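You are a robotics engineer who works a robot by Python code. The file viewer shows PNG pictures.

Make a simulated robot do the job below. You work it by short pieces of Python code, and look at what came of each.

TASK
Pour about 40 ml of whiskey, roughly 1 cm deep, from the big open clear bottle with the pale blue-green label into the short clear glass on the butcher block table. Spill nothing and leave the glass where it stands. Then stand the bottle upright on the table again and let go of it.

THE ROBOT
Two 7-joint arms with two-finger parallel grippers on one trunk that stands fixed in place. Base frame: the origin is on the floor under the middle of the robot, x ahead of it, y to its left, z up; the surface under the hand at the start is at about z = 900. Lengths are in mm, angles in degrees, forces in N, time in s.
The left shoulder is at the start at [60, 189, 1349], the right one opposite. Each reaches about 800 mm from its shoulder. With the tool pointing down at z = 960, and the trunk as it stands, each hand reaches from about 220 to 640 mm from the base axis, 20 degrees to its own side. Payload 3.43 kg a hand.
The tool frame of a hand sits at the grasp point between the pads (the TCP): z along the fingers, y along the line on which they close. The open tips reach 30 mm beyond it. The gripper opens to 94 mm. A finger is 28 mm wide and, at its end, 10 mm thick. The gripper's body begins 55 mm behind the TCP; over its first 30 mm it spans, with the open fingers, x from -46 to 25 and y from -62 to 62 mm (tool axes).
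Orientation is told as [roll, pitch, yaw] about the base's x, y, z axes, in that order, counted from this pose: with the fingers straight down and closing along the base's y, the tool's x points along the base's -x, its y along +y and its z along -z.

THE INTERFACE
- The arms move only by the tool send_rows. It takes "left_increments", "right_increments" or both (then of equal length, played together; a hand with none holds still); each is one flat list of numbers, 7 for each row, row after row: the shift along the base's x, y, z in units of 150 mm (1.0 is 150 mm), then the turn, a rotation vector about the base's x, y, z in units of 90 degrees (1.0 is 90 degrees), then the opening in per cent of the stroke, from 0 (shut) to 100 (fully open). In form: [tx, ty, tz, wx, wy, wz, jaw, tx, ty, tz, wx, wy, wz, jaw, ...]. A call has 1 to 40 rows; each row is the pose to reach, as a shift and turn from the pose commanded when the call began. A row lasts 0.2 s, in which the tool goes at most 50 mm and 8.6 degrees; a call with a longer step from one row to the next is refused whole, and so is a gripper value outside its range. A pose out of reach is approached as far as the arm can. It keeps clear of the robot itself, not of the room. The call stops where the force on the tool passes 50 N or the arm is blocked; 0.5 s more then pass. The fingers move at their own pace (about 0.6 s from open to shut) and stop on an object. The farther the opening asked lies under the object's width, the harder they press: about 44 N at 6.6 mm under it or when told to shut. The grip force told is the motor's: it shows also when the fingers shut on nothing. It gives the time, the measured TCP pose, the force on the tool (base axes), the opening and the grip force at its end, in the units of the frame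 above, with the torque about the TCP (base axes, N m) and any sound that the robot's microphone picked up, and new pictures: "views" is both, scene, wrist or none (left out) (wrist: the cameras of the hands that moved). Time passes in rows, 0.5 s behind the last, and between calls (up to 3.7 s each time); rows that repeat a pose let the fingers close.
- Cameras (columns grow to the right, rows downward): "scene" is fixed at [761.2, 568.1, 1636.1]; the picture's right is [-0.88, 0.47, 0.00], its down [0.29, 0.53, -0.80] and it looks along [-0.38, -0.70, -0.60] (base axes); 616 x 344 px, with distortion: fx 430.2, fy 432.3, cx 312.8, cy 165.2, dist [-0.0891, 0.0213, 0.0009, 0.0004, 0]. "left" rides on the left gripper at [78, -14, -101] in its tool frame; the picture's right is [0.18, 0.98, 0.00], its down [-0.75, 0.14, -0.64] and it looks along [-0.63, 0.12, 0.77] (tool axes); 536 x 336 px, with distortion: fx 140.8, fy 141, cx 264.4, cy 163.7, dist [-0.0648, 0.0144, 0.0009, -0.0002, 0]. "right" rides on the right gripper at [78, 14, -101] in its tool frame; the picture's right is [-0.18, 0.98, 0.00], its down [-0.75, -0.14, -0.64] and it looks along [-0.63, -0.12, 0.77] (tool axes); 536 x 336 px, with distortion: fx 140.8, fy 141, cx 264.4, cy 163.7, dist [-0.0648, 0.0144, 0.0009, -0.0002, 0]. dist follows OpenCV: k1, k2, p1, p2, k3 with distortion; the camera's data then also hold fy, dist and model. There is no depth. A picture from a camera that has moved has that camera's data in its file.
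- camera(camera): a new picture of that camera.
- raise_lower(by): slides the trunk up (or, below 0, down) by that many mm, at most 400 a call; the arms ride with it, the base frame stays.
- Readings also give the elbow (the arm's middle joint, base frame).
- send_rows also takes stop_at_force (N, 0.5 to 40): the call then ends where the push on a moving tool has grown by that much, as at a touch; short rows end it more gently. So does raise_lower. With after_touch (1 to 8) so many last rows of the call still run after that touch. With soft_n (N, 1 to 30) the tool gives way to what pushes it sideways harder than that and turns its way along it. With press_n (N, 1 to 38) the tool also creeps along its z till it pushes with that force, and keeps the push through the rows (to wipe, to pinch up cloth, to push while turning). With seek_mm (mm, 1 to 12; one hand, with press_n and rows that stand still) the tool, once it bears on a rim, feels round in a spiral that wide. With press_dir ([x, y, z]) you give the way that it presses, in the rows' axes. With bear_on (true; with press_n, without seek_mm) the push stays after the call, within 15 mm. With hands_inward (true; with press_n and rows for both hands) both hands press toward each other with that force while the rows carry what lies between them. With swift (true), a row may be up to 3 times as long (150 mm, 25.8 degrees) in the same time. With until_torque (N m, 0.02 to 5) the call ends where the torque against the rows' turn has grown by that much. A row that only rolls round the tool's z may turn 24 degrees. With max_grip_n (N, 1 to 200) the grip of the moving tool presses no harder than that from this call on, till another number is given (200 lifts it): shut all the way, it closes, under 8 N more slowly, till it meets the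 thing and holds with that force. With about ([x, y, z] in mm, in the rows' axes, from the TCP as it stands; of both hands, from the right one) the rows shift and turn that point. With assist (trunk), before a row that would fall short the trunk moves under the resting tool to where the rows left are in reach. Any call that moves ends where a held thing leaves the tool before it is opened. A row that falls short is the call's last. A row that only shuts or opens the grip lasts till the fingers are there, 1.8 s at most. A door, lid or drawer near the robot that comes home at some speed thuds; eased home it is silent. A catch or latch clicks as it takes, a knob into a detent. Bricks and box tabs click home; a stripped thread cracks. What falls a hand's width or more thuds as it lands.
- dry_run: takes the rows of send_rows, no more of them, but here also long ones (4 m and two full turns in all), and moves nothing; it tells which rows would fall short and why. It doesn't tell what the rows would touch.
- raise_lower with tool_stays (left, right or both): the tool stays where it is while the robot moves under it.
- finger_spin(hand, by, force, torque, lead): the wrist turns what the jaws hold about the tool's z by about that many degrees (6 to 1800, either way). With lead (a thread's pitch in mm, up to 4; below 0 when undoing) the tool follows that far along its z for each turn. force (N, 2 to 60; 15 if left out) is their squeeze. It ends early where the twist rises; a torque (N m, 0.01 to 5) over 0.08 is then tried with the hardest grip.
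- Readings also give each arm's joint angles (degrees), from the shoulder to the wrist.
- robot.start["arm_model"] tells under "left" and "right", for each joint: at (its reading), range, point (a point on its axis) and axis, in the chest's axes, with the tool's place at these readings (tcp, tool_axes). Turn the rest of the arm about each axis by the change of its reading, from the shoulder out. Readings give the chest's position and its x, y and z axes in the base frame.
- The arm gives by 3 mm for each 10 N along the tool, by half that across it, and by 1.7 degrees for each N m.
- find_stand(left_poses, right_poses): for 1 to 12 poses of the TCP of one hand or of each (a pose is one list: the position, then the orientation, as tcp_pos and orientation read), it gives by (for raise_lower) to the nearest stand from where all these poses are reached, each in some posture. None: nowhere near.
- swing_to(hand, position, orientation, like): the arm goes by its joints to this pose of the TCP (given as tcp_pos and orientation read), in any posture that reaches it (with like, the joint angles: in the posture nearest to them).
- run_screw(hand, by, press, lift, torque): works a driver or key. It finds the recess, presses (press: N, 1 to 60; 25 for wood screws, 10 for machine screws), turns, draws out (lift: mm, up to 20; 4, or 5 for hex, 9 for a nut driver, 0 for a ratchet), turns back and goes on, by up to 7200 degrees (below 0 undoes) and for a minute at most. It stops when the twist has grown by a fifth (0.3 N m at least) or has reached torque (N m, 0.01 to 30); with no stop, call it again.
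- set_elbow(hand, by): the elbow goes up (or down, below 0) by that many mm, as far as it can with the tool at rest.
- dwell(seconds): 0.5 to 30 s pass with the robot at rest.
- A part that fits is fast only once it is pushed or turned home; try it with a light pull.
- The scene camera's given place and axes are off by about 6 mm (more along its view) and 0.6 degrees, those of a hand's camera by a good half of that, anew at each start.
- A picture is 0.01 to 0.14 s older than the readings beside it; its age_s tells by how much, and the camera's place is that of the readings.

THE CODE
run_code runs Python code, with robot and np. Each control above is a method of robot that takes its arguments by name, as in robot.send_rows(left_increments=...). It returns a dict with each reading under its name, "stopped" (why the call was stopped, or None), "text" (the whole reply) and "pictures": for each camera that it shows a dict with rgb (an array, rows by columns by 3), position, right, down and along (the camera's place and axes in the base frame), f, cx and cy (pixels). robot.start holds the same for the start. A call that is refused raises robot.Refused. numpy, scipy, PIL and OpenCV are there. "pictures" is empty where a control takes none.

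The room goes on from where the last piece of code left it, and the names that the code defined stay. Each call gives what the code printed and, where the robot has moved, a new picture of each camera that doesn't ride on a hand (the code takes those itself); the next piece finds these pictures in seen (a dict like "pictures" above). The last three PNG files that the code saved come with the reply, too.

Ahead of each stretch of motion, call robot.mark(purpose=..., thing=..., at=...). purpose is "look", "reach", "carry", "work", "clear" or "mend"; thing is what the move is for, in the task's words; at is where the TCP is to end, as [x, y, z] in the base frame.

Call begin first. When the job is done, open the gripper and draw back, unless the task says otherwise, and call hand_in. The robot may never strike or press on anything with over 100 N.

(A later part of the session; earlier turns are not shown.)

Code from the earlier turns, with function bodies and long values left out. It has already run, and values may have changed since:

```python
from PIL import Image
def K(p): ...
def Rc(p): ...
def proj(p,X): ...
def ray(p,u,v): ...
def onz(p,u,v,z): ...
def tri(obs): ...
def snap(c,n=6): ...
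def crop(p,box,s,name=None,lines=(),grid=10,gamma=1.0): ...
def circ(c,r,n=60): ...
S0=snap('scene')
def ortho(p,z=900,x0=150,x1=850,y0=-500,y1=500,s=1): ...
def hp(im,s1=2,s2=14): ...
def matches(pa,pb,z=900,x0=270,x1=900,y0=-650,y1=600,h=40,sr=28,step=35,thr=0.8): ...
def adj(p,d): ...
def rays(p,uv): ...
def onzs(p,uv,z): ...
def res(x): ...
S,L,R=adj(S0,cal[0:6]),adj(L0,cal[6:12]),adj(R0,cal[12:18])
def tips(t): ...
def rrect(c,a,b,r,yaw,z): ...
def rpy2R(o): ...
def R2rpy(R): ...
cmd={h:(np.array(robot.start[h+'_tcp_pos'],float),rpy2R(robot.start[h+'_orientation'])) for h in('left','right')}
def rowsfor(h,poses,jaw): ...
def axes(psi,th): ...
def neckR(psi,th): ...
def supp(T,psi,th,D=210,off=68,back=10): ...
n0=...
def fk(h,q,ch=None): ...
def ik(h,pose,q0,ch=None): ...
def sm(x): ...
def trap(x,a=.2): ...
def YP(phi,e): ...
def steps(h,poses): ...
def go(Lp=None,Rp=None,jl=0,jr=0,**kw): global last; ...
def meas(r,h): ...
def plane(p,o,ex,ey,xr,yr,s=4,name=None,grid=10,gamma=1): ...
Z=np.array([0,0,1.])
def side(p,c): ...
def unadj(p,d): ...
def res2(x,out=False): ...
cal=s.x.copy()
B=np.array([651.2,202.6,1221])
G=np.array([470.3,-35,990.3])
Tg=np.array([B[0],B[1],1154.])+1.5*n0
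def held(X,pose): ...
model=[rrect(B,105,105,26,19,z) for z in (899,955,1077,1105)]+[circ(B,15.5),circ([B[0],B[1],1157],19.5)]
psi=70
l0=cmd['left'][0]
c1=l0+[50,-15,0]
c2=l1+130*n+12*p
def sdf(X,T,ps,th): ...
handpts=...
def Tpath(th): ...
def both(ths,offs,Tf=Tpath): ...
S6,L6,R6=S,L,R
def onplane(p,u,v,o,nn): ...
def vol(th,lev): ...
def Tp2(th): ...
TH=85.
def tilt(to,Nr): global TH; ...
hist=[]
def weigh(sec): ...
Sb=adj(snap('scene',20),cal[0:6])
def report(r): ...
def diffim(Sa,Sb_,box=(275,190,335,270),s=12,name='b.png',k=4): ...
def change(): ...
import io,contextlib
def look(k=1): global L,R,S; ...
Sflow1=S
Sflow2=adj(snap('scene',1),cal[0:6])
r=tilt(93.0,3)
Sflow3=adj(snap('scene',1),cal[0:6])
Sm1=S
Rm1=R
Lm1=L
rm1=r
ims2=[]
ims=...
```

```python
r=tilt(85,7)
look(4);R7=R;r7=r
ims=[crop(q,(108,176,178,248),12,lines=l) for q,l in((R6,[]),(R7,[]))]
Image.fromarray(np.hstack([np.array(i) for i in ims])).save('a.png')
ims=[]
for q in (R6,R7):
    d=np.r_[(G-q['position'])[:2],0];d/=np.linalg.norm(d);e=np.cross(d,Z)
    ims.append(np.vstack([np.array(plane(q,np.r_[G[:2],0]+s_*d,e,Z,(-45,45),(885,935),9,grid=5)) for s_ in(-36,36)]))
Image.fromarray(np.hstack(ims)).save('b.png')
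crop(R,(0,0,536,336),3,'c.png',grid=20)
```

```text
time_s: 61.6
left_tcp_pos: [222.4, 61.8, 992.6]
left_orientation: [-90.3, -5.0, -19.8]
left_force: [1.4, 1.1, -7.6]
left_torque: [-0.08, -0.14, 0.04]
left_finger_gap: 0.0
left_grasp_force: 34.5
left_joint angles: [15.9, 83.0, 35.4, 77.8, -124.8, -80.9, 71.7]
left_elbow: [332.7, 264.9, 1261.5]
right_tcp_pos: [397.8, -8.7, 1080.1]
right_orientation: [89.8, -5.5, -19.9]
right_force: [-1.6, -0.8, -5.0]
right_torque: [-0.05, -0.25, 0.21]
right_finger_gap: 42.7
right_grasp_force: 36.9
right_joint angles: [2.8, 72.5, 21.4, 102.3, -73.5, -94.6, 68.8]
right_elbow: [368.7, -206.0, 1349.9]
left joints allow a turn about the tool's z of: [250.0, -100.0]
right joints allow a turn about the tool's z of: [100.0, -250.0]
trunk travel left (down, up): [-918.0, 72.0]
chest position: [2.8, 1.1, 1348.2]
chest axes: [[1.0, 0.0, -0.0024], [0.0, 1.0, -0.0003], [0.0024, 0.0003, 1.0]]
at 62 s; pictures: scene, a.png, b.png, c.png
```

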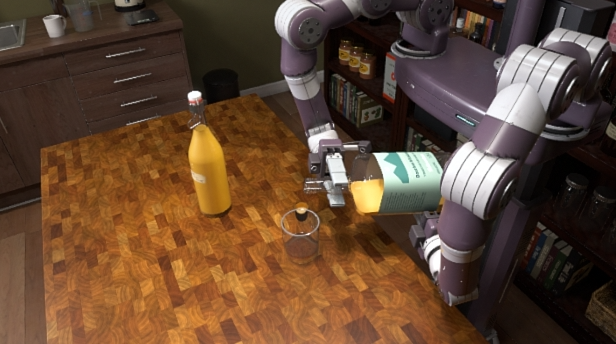

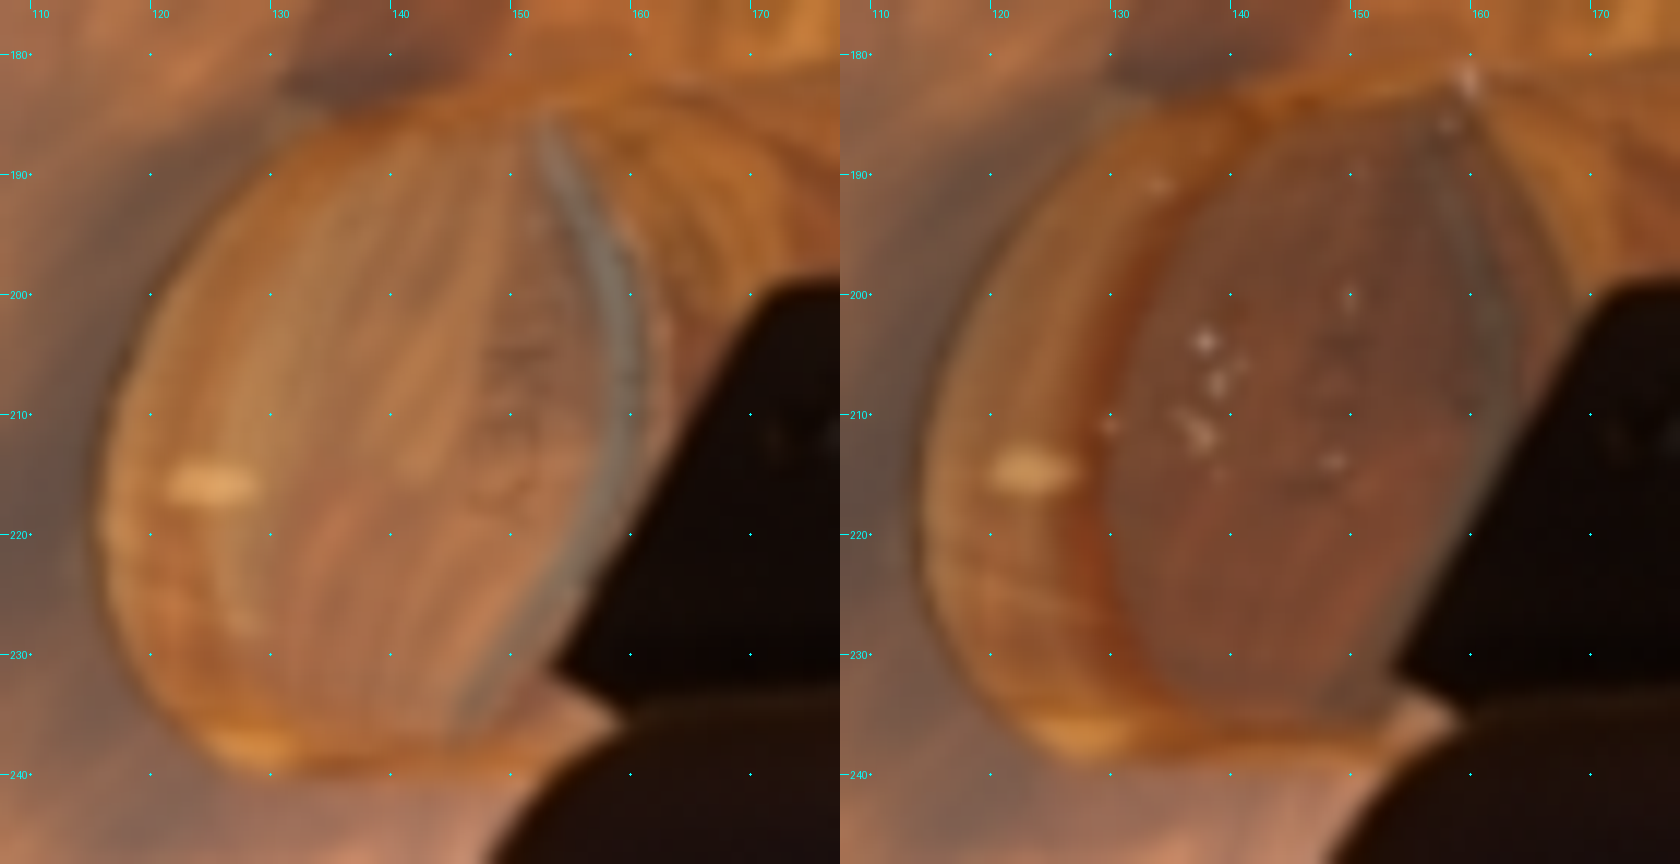

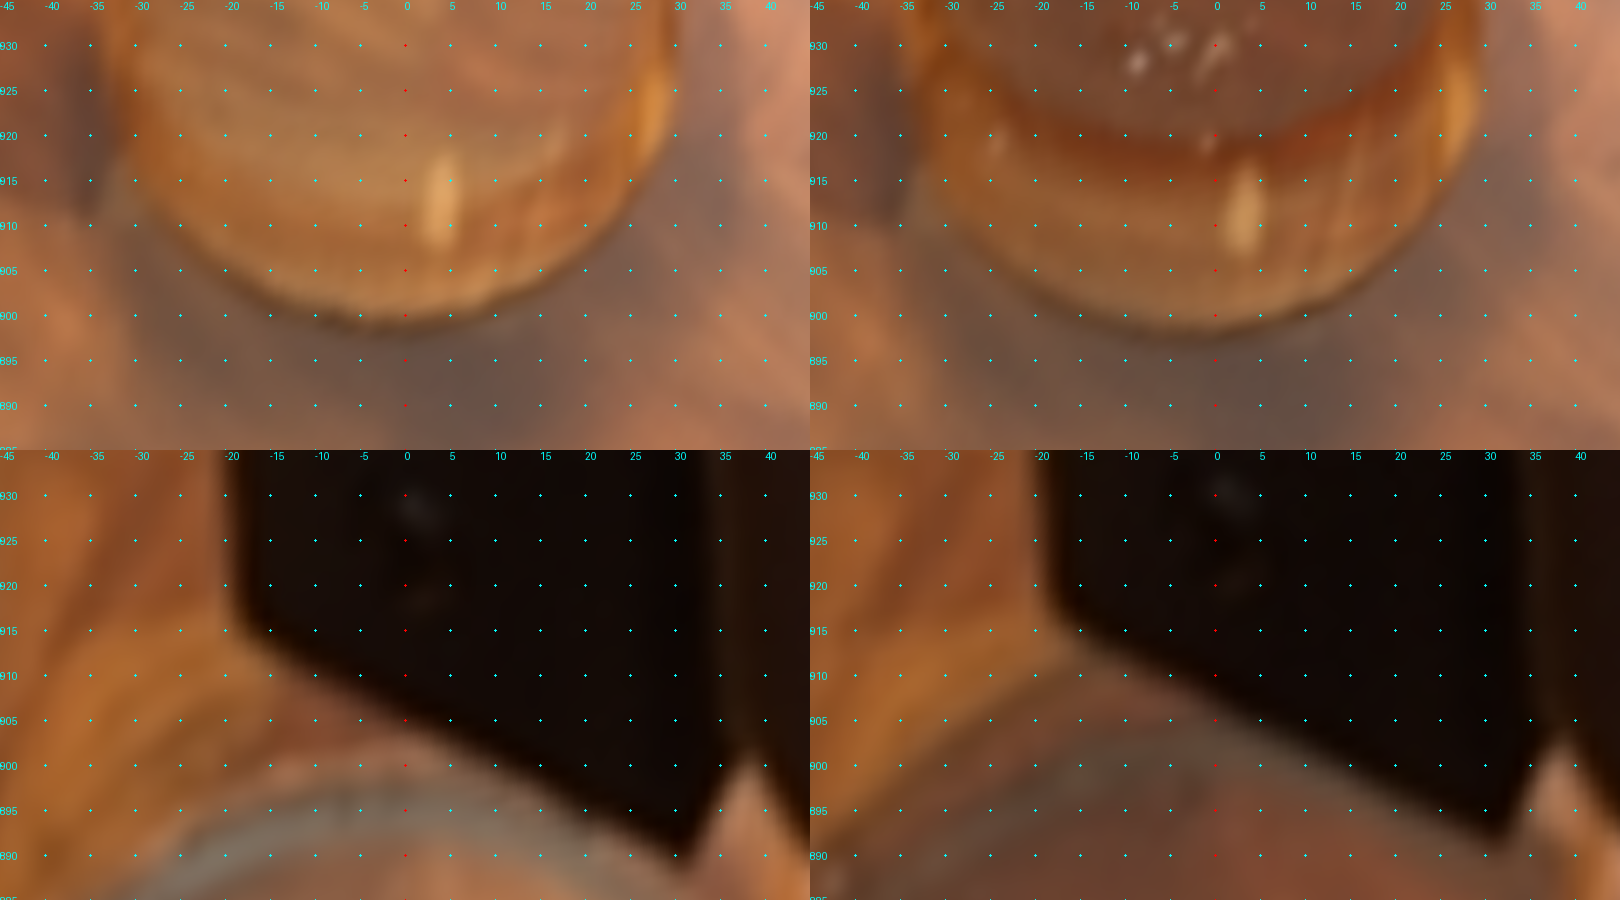

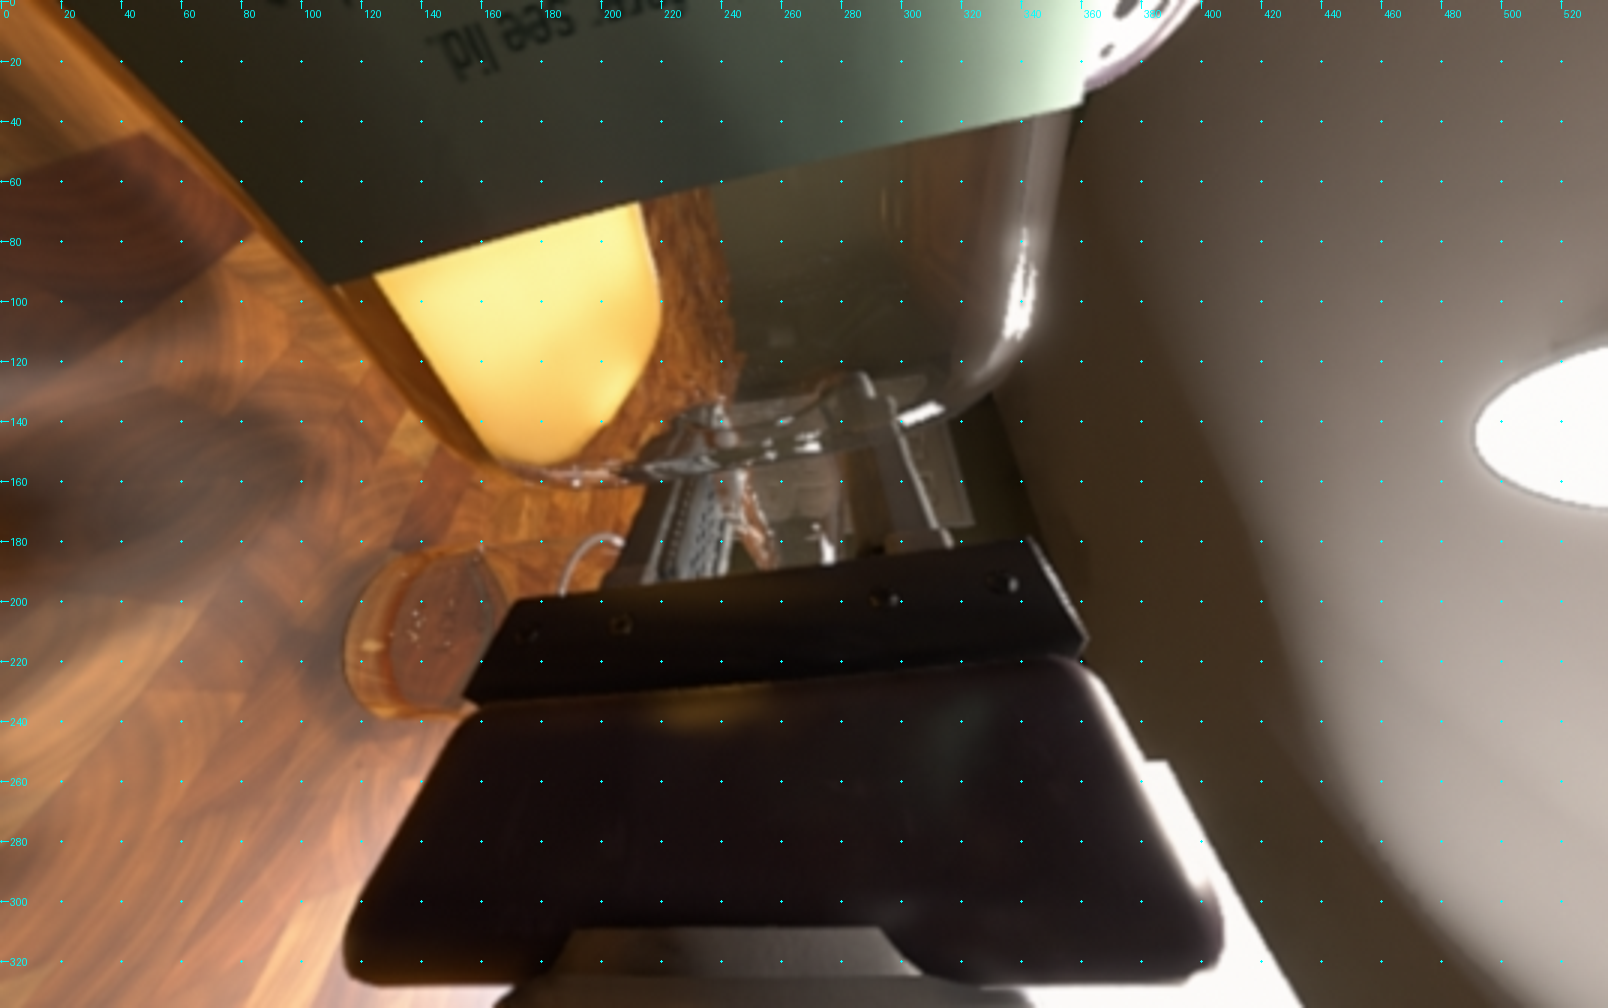

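```python
tt=np.arange(1,25)/24
ths=85*(1-trap(tt,.3))
Lp,Rp=both(ths,68+1.5*tt+7.5*sm((tt-.72)/.28))
print(steps('left',Lp),steps('right',Rp))
robot.mark(purpose='carry',thing='big open clear bottle with the pale blue-green label',at=[float(v) for v in Rp[-1][0]])
r=go(Lp,Rp,0,0)
assert not r['stopped'] and r['right_finger_gap']>40 and r['right_force'][2]<-10
N=28;Rp=[];Lp=[];Ta=cmd['right'][0].copy();Tb=Tg+[0,0,10];l1=cmd['left'][0].copy()
lend=l0+[-10,25,10]
for i in range(1,N+1):
    t=i/N;u=sm((t-.17)/.73)
    T=Ta+(Tb-Ta)*np.array([u,u,sm((t-.58)/.42)]);ps=psi+(19-psi)*u
    Rp.append((T,neckR(ps,0)))
    v=1-sm(t/.63)
    P_=(1-v)**3*lend+3*v*(1-v)**2*c1+3*v*v*(1-v)*c2+v**3*l1
    Lp.append((P_,YP(-92-18*sm(v/.7),90)))
cl=[sdf(handpts@l[1].T+l[0],q[0],np.degrees(np.arctan2(q[1][1,2],q[1][0,2])),0).min().round() for l,q in zip(Lp,Rp)]
print(np.array(cl),steps('left',Lp),steps('right',Rp))
d=robot.dry_run(left_increments=rowsfor('left',Lp,0),right_increments=rowsfor('right',Rp,0))['text'];print(d)
assert min(cl)>7 and 'every row' in d
robot.mark(purpose='carry',thing='big open clear bottle with the pale blue-green label',at=[float(v) for v in Tb])
r=go(Lp,Rp,100*sm((np.arange(1,N+1)/N-.5)/.4),0)
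look(2)
ls=[held(m,meas(r,'right')) for m in model]
crop(R,(0,0,536,336),3,'a.png',grid=20)
crop(L,(236,0,536,260),4,'b.png',grid=20,lines=ls[2:])
crop(S,(200,170,380,344),6,'c.png',lines=ls)
```

```text
(np.float64(15.046564036065083), np.float64(5.059523809523816)) (np.float64(19.071942492604325), np.float64(5.059523809523816))
time_s: 67.0
left_tcp_pos: [418.2, -8.6, 1078.7]
left_orientation: [-151.0, -89.8, 40.9]
left_force: [0.1, 0.0, -0.1]
left_torque: [0.02, 0.04, -0.03]
left_finger_gap: 0.0
left_grasp_force: 34.4
left_joint angles: [-0.7, 75.4, 26.1, 58.9, -108.4, -96.6, 18.6]
left_elbow: [364.6, 186.2, 1321.6]
right_tcp_pos: [342.5, 11.4, 1272.7]
right_orientation: [-87.5, -89.7, 157.4]
right_force: [-0.2, 0.9, -12.1]
right_torque: [0.0, -0.2, 0.03]
right_finger_gap: 42.7
right_grasp_force: 37.0
right_joint angles: [-1.8, 25.5, 32.5, 131.9, -68.4, -93.7, -9.6]
right_elbow: [280.4, -179.6, 1545.2]
left joints allow a turn about the tool's z of: [200.0, -150.0]
right joints allow a turn about the tool's z of: [180.0, -180.0]
trunk travel left (down, up): [-918.0, 72.0]
chest position: [3.1, 0.8, 1348.2]
chest axes: [[1.0, 0.0, -0.0026], [0.0, 1.0, -0.0001], [0.0026, 0.0001, 1.0]]
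[ 11.  11.  12.  10.  14.  25.  38.  52.  59.  61.  65.  68.  77.  93. 111. 123. 133. 143. 155. 169. 180. 186. 191. 195. 197. 197. 197. 197.] (np.float64(26.998425083658013), np.float64(3.140736143838216)) (np.float64(26.624643557461567), np.float64(3.7314195559562116))
every row is in reach
time_s: 73.6
left_tcp_pos: [366.8, 270.3, 1108.1]
left_orientation: [-117.4, -89.6, 25.4]
left_force: [-0.6, -0.2, -0.3]
left_torque: [0.0, 0.0, 0.01]
left_finger_gap: 94.0
left_grasp_force: 0.1
left_joint angles: [42.4, 68.0, 29.1, 64.2, -132.9, -103.0, 13.7]
left_elbow: [282.1, 389.4, 1351.6]
right_tcp_pos: [651.3, 202.7, 1165.5]
right_orientation: [-18.2, -89.9, 37.0]
right_force: [-1.0, -1.0, -11.7]
right_torque: [-0.02, 0.05, -0.03]
right_finger_gap: 42.5
right_grasp_force: 37.0
right_joint angles: [-39.4, 78.0, 6.5, 58.0, 25.3, -55.4, -15.1]
right_elbow: [305.1, 11.6, 1361.2]
left joints allow a turn about the tool's z of: [190.0, -160.0]
right joints allow a turn about the tool's z of: [190.0, -150.0]
trunk travel left (down, up): [-918.0, 72.0]
chest position: [5.1, 2.3, 1346.9]
chest axes: [[1.0, 0.0, -0.0036], [0.0, 1.0, -0.0023], [0.0036, 0.0023, 1.0]]
at 74 s; pictures: scene, a.png, b.png, c.png
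```

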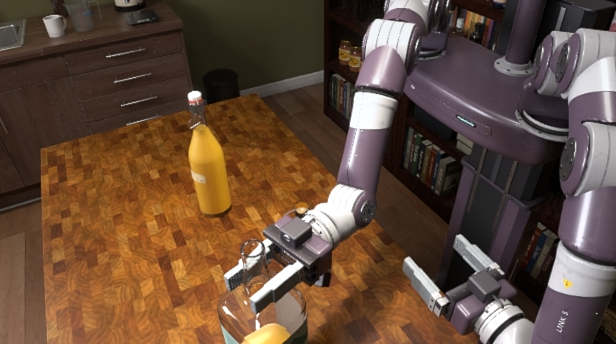

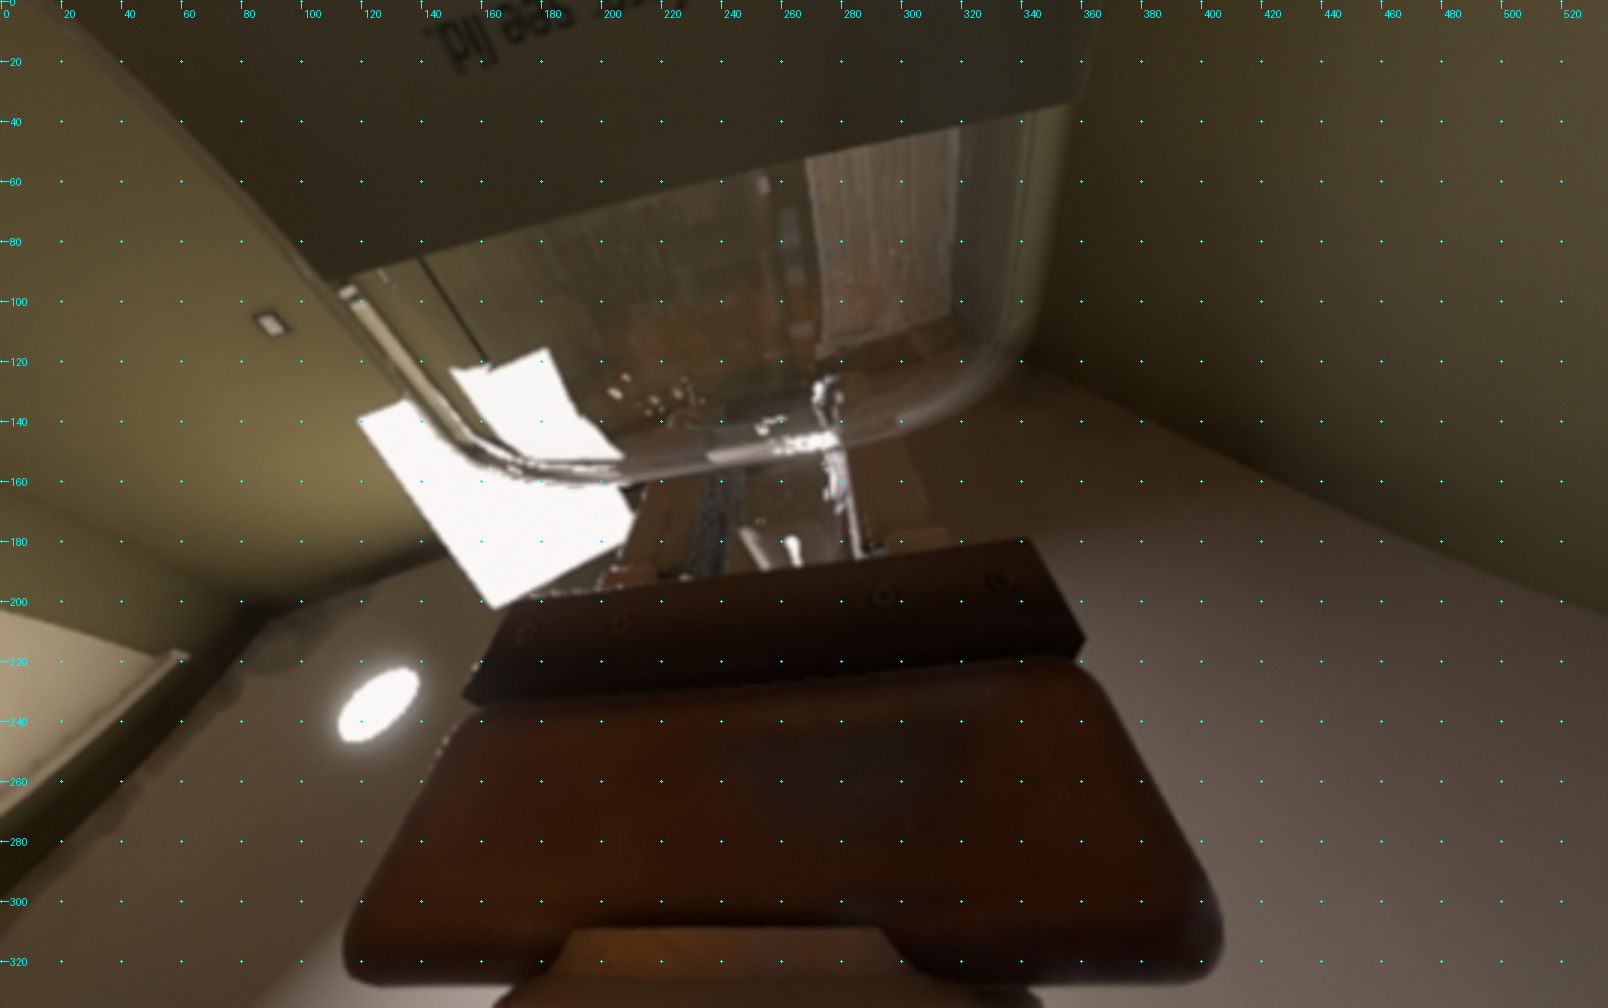

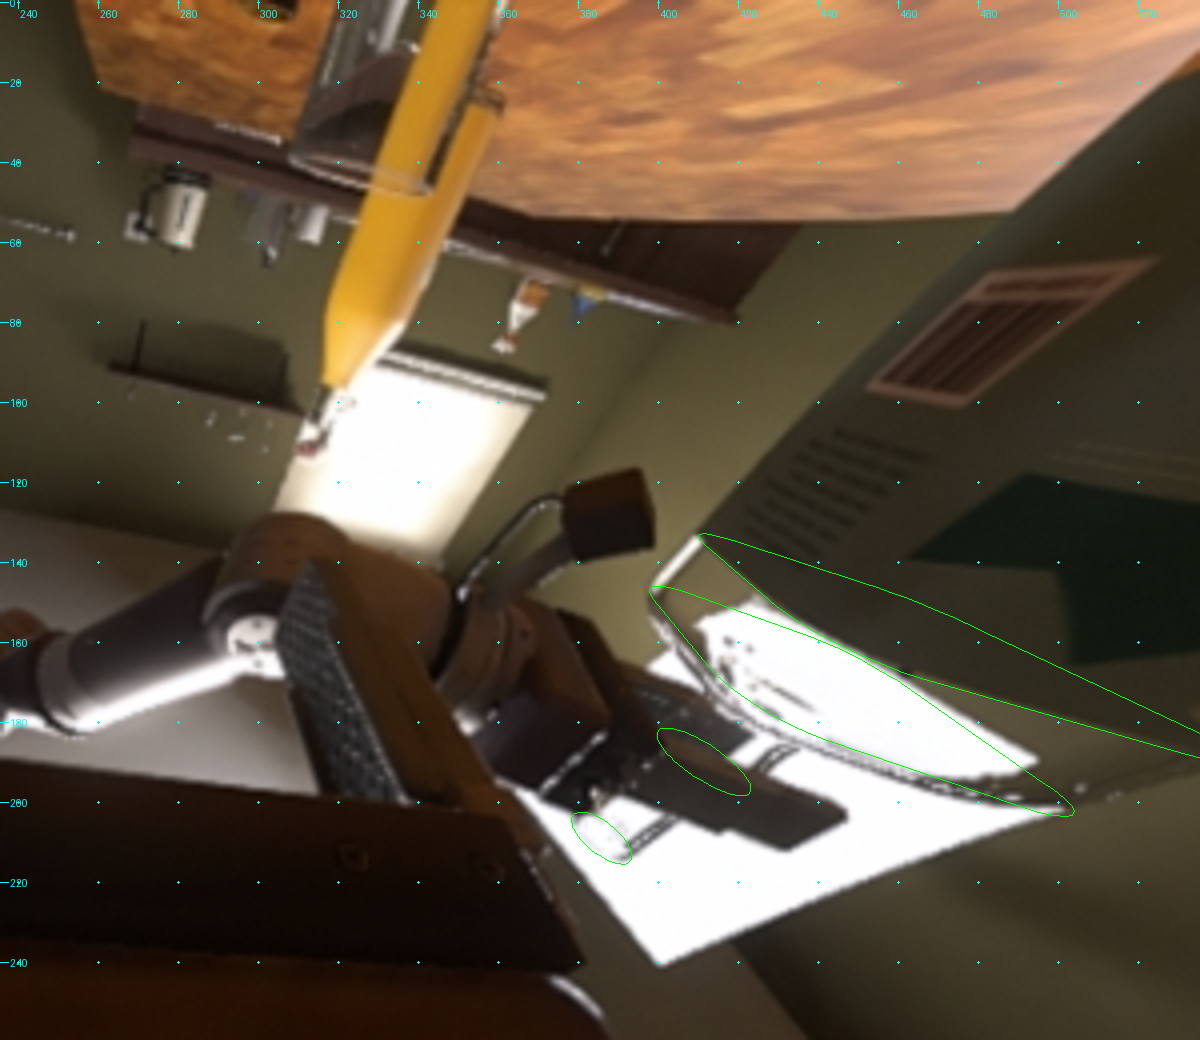

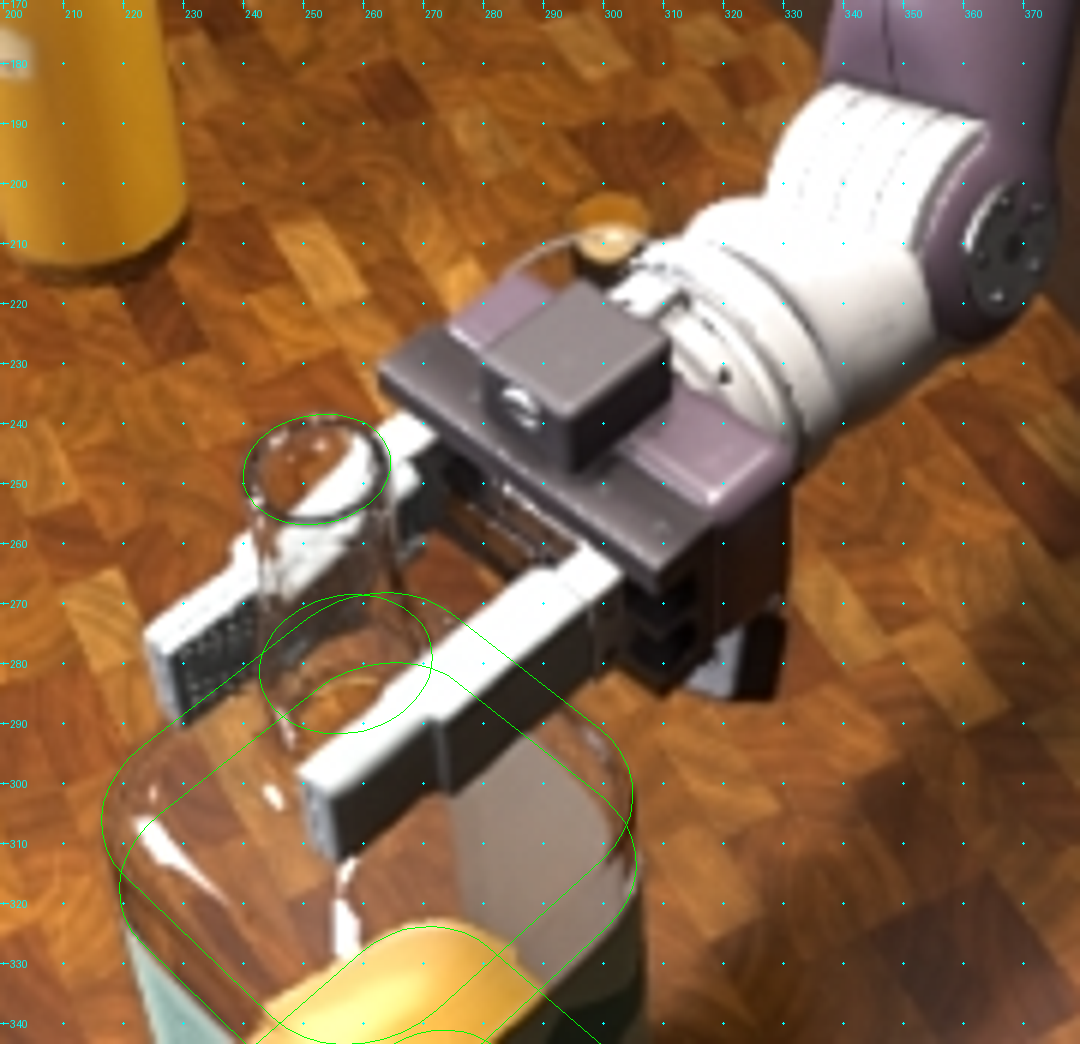

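```python
robot.mark(purpose='carry',thing='big open clear bottle with the pale blue-green label',at=[float(v) for v in Tg])
Rp=[(Tb-[0,0,d],neckR(19,0)) for d in (2,4.5,6.5,8,9,10,11,12,13)]
r=go(None,Rp,jr=0,stop_at_force=10)
```

```text
time_s: 76.2
left_tcp_pos: [366.5, 270.4, 1108.0]
left_orientation: [-119.4, -89.6, 27.5]
left_force: [0.0, -0.1, -0.1]
left_torque: [0.01, 0.02, 0.02]
left_finger_gap: 94.0
left_grasp_force: 0.1
left_joint angles: [42.3, 68.1, 29.0, 64.1, -132.8, -103.1, 13.8]
left_elbow: [282.1, 389.4, 1351.6]
right_tcp_pos: [651.4, 203.0, 1158.6]
right_orientation: [127.1, -89.9, -108.2]
right_force: [-1.8, 0.8, -5.7]
right_torque: [-0.01, 0.11, 0.0]
right_finger_gap: 42.7
right_grasp_force: 36.8
right_joint angles: [-39.3, 80.0, 6.3, 56.1, 25.3, -55.4, -14.9]
right_elbow: [307.5, 11.1, 1352.3]
right joints allow a turn about the tool's z of: [190.0, -150.0]
trunk travel left (down, up): [-921.0, 69.0]
chest position: [3.7, 2.6, 1348.7]
chest axes: [[1.0, 0.0, -0.0026], [0.0, 1.0, -0.0024], [0.0026, 0.0024, 1.0]]
stopped in row 9 (right hand): the force on the tool changed by as much as was asked; the commanded pose now lies on the row's line, as far along as the tool got
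at 76 s; pictures: scene
```

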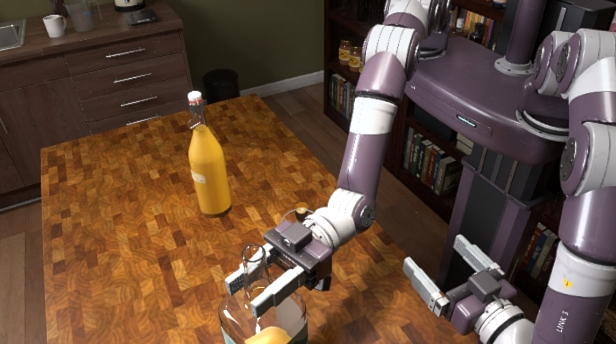

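```python
P0,Rh=cmd['right'];P1=P0-[0,0,1.5];m0=np.cross(n0,Z)
Rp=[(P1,Rh)]*3
for t in np.arange(1,12)/11:
    Rp.append((P1-165*n0*sm(t)+(60*Z+40*m0)*sm((t-.35)/.65),Rh))
jaw=[0,62,90]+[100]*11
d=robot.dry_run(right_increments=rowsfor('right',Rp,jaw))['text'];print(d);assert 'every row' in d
robot.mark(purpose='clear',thing='big open clear bottle with the pale blue-green label',at=[float(v) for v in Rp[-1][0]])
r=go(None,Rp,jr=jaw)
look(6)
crop(S,(200,180,400,344),7,'a.png',lines=[circ(B,15.5),circ(G,40)])
diffim(S,S0,(180,180,440,344),5,'b.png')
crop(R,(0,0,536,336),2,'c.png',grid=0)
```

```text
every row is in reach
time_s: 79.9
left_tcp_pos: [366.7, 269.9, 1106.5]
left_orientation: [-120.0, -89.6, 28.0]
left_force: [0.2, 0.1, -0.3]
left_torque: [0.0, 0.0, -0.03]
left_finger_gap: 94.0
left_grasp_force: 0.0
left_joint angles: [42.3, 68.4, 28.8, 63.8, -132.7, -103.2, 14.0]
left_elbow: [281.6, 392.4, 1354.2]
right_tcp_pos: [509.2, 113.3, 1214.6]
right_orientation: [49.9, -89.9, -30.7]
right_force: [-0.1, 0.1, 0.5]
right_torque: [0.0, -0.01, 0.02]
right_finger_gap: 94.2
right_grasp_force: 0.0
right_joint angles: [-42.6, 44.5, 27.2, 100.8, 23.6, -83.1, -2.9]
right_elbow: [259.6, -5.5, 1480.1]
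right joints allow a turn about the tool's z of: [170.0, -170.0]
trunk travel left (down, up): [-921.0, 69.0]
chest position: [1.7, 2.3, 1349.0]
chest axes: [[1.0, 0.0, -0.0017], [0.0, 1.0, -0.0018], [0.0017, 0.0018, 1.0]]
at 80 s; pictures: scene, a.png, b.png, c.png
```

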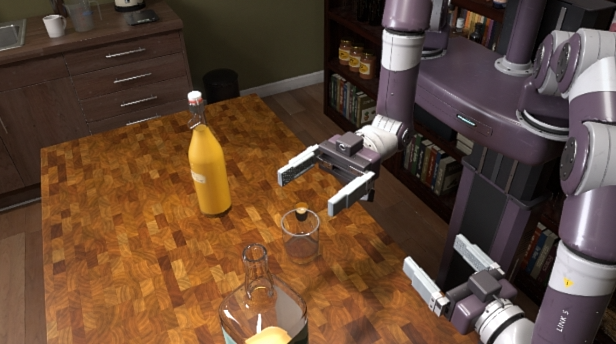

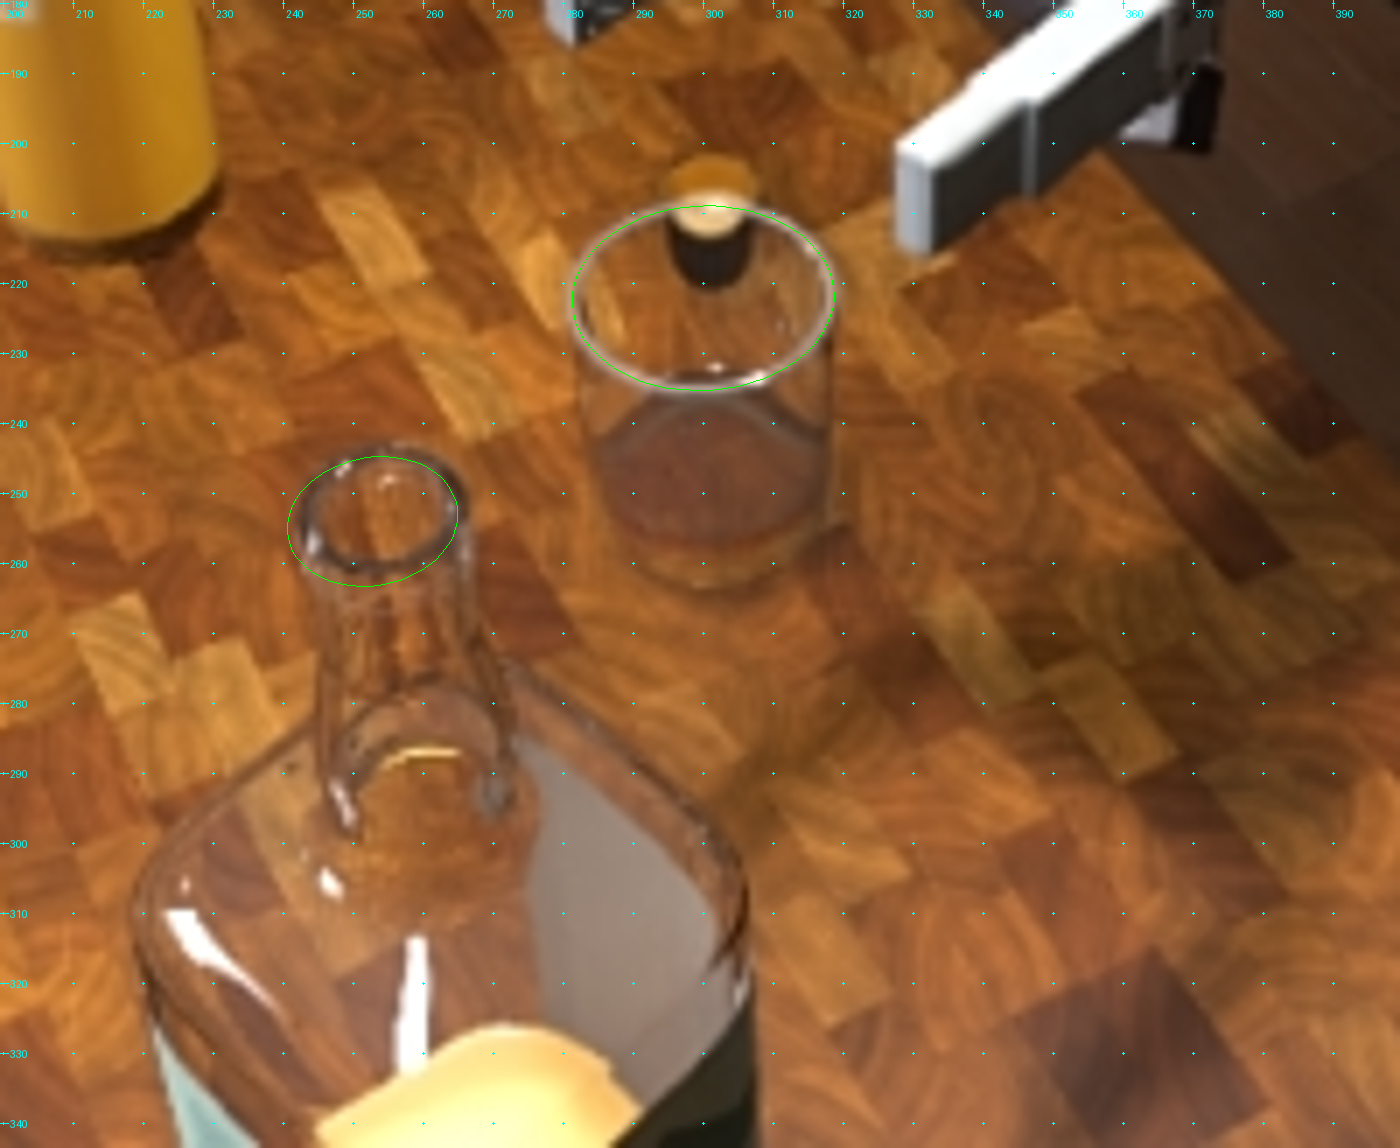

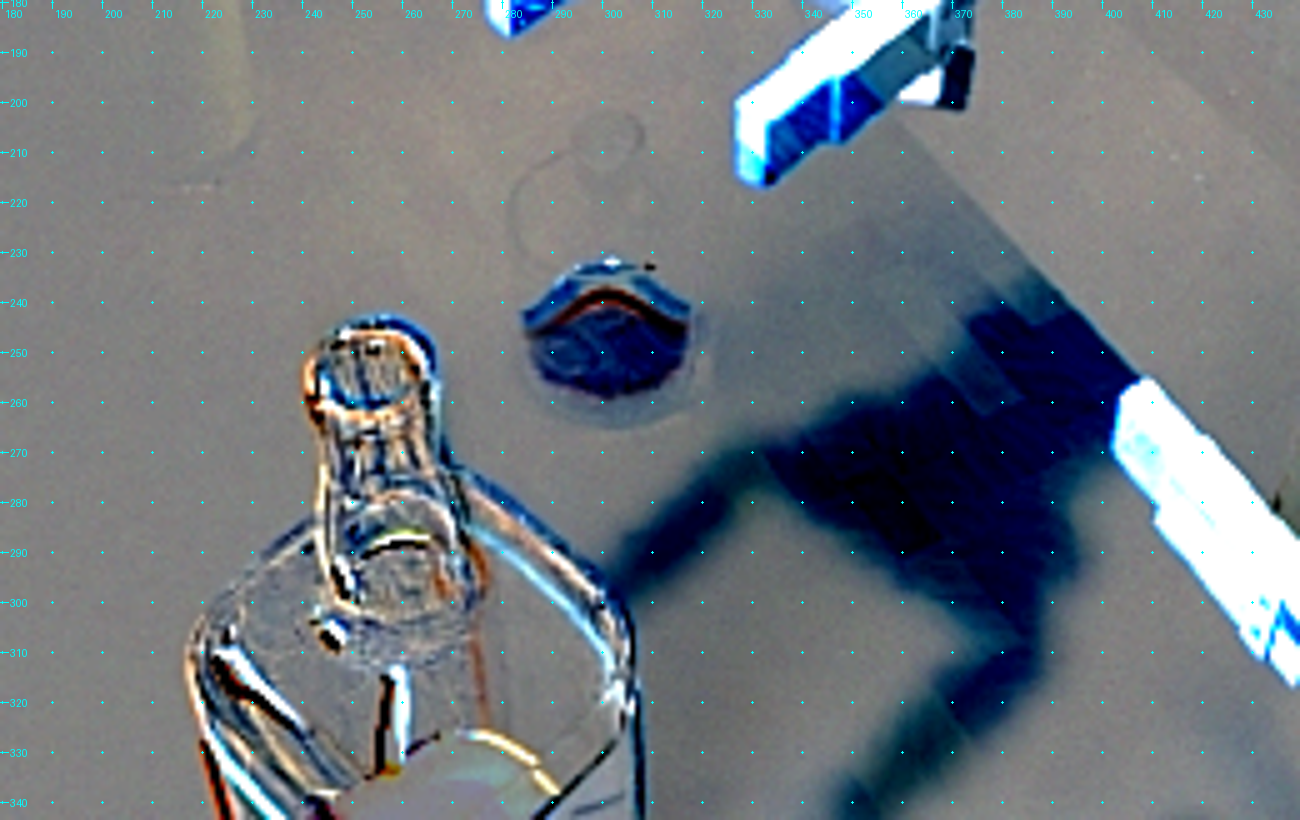

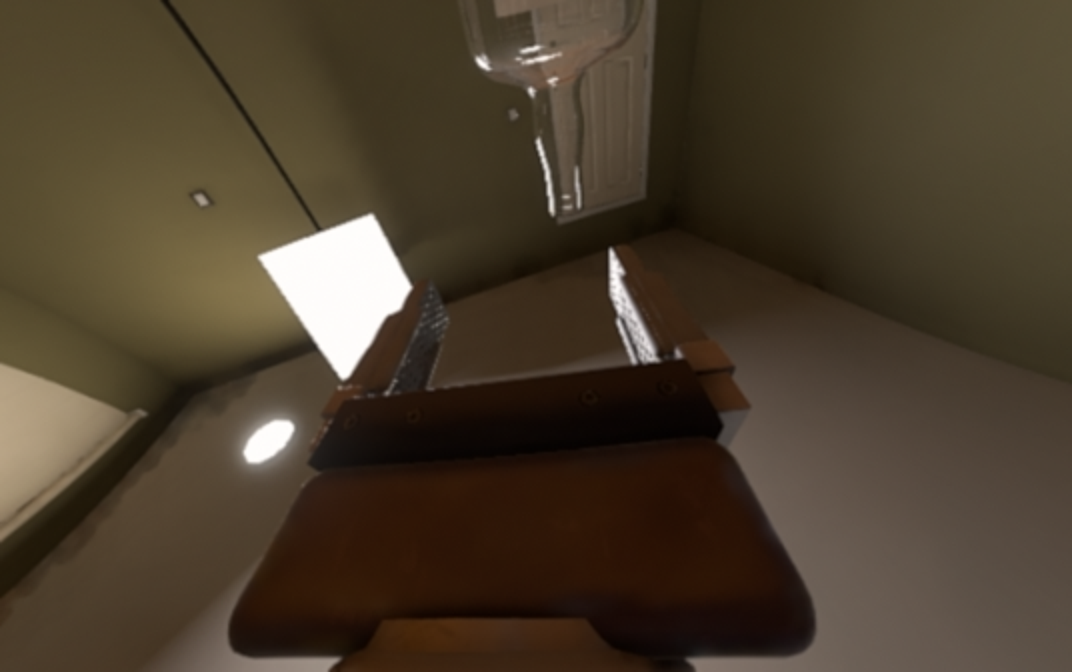

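Request:
hand_in()

```text
Handed in.
```

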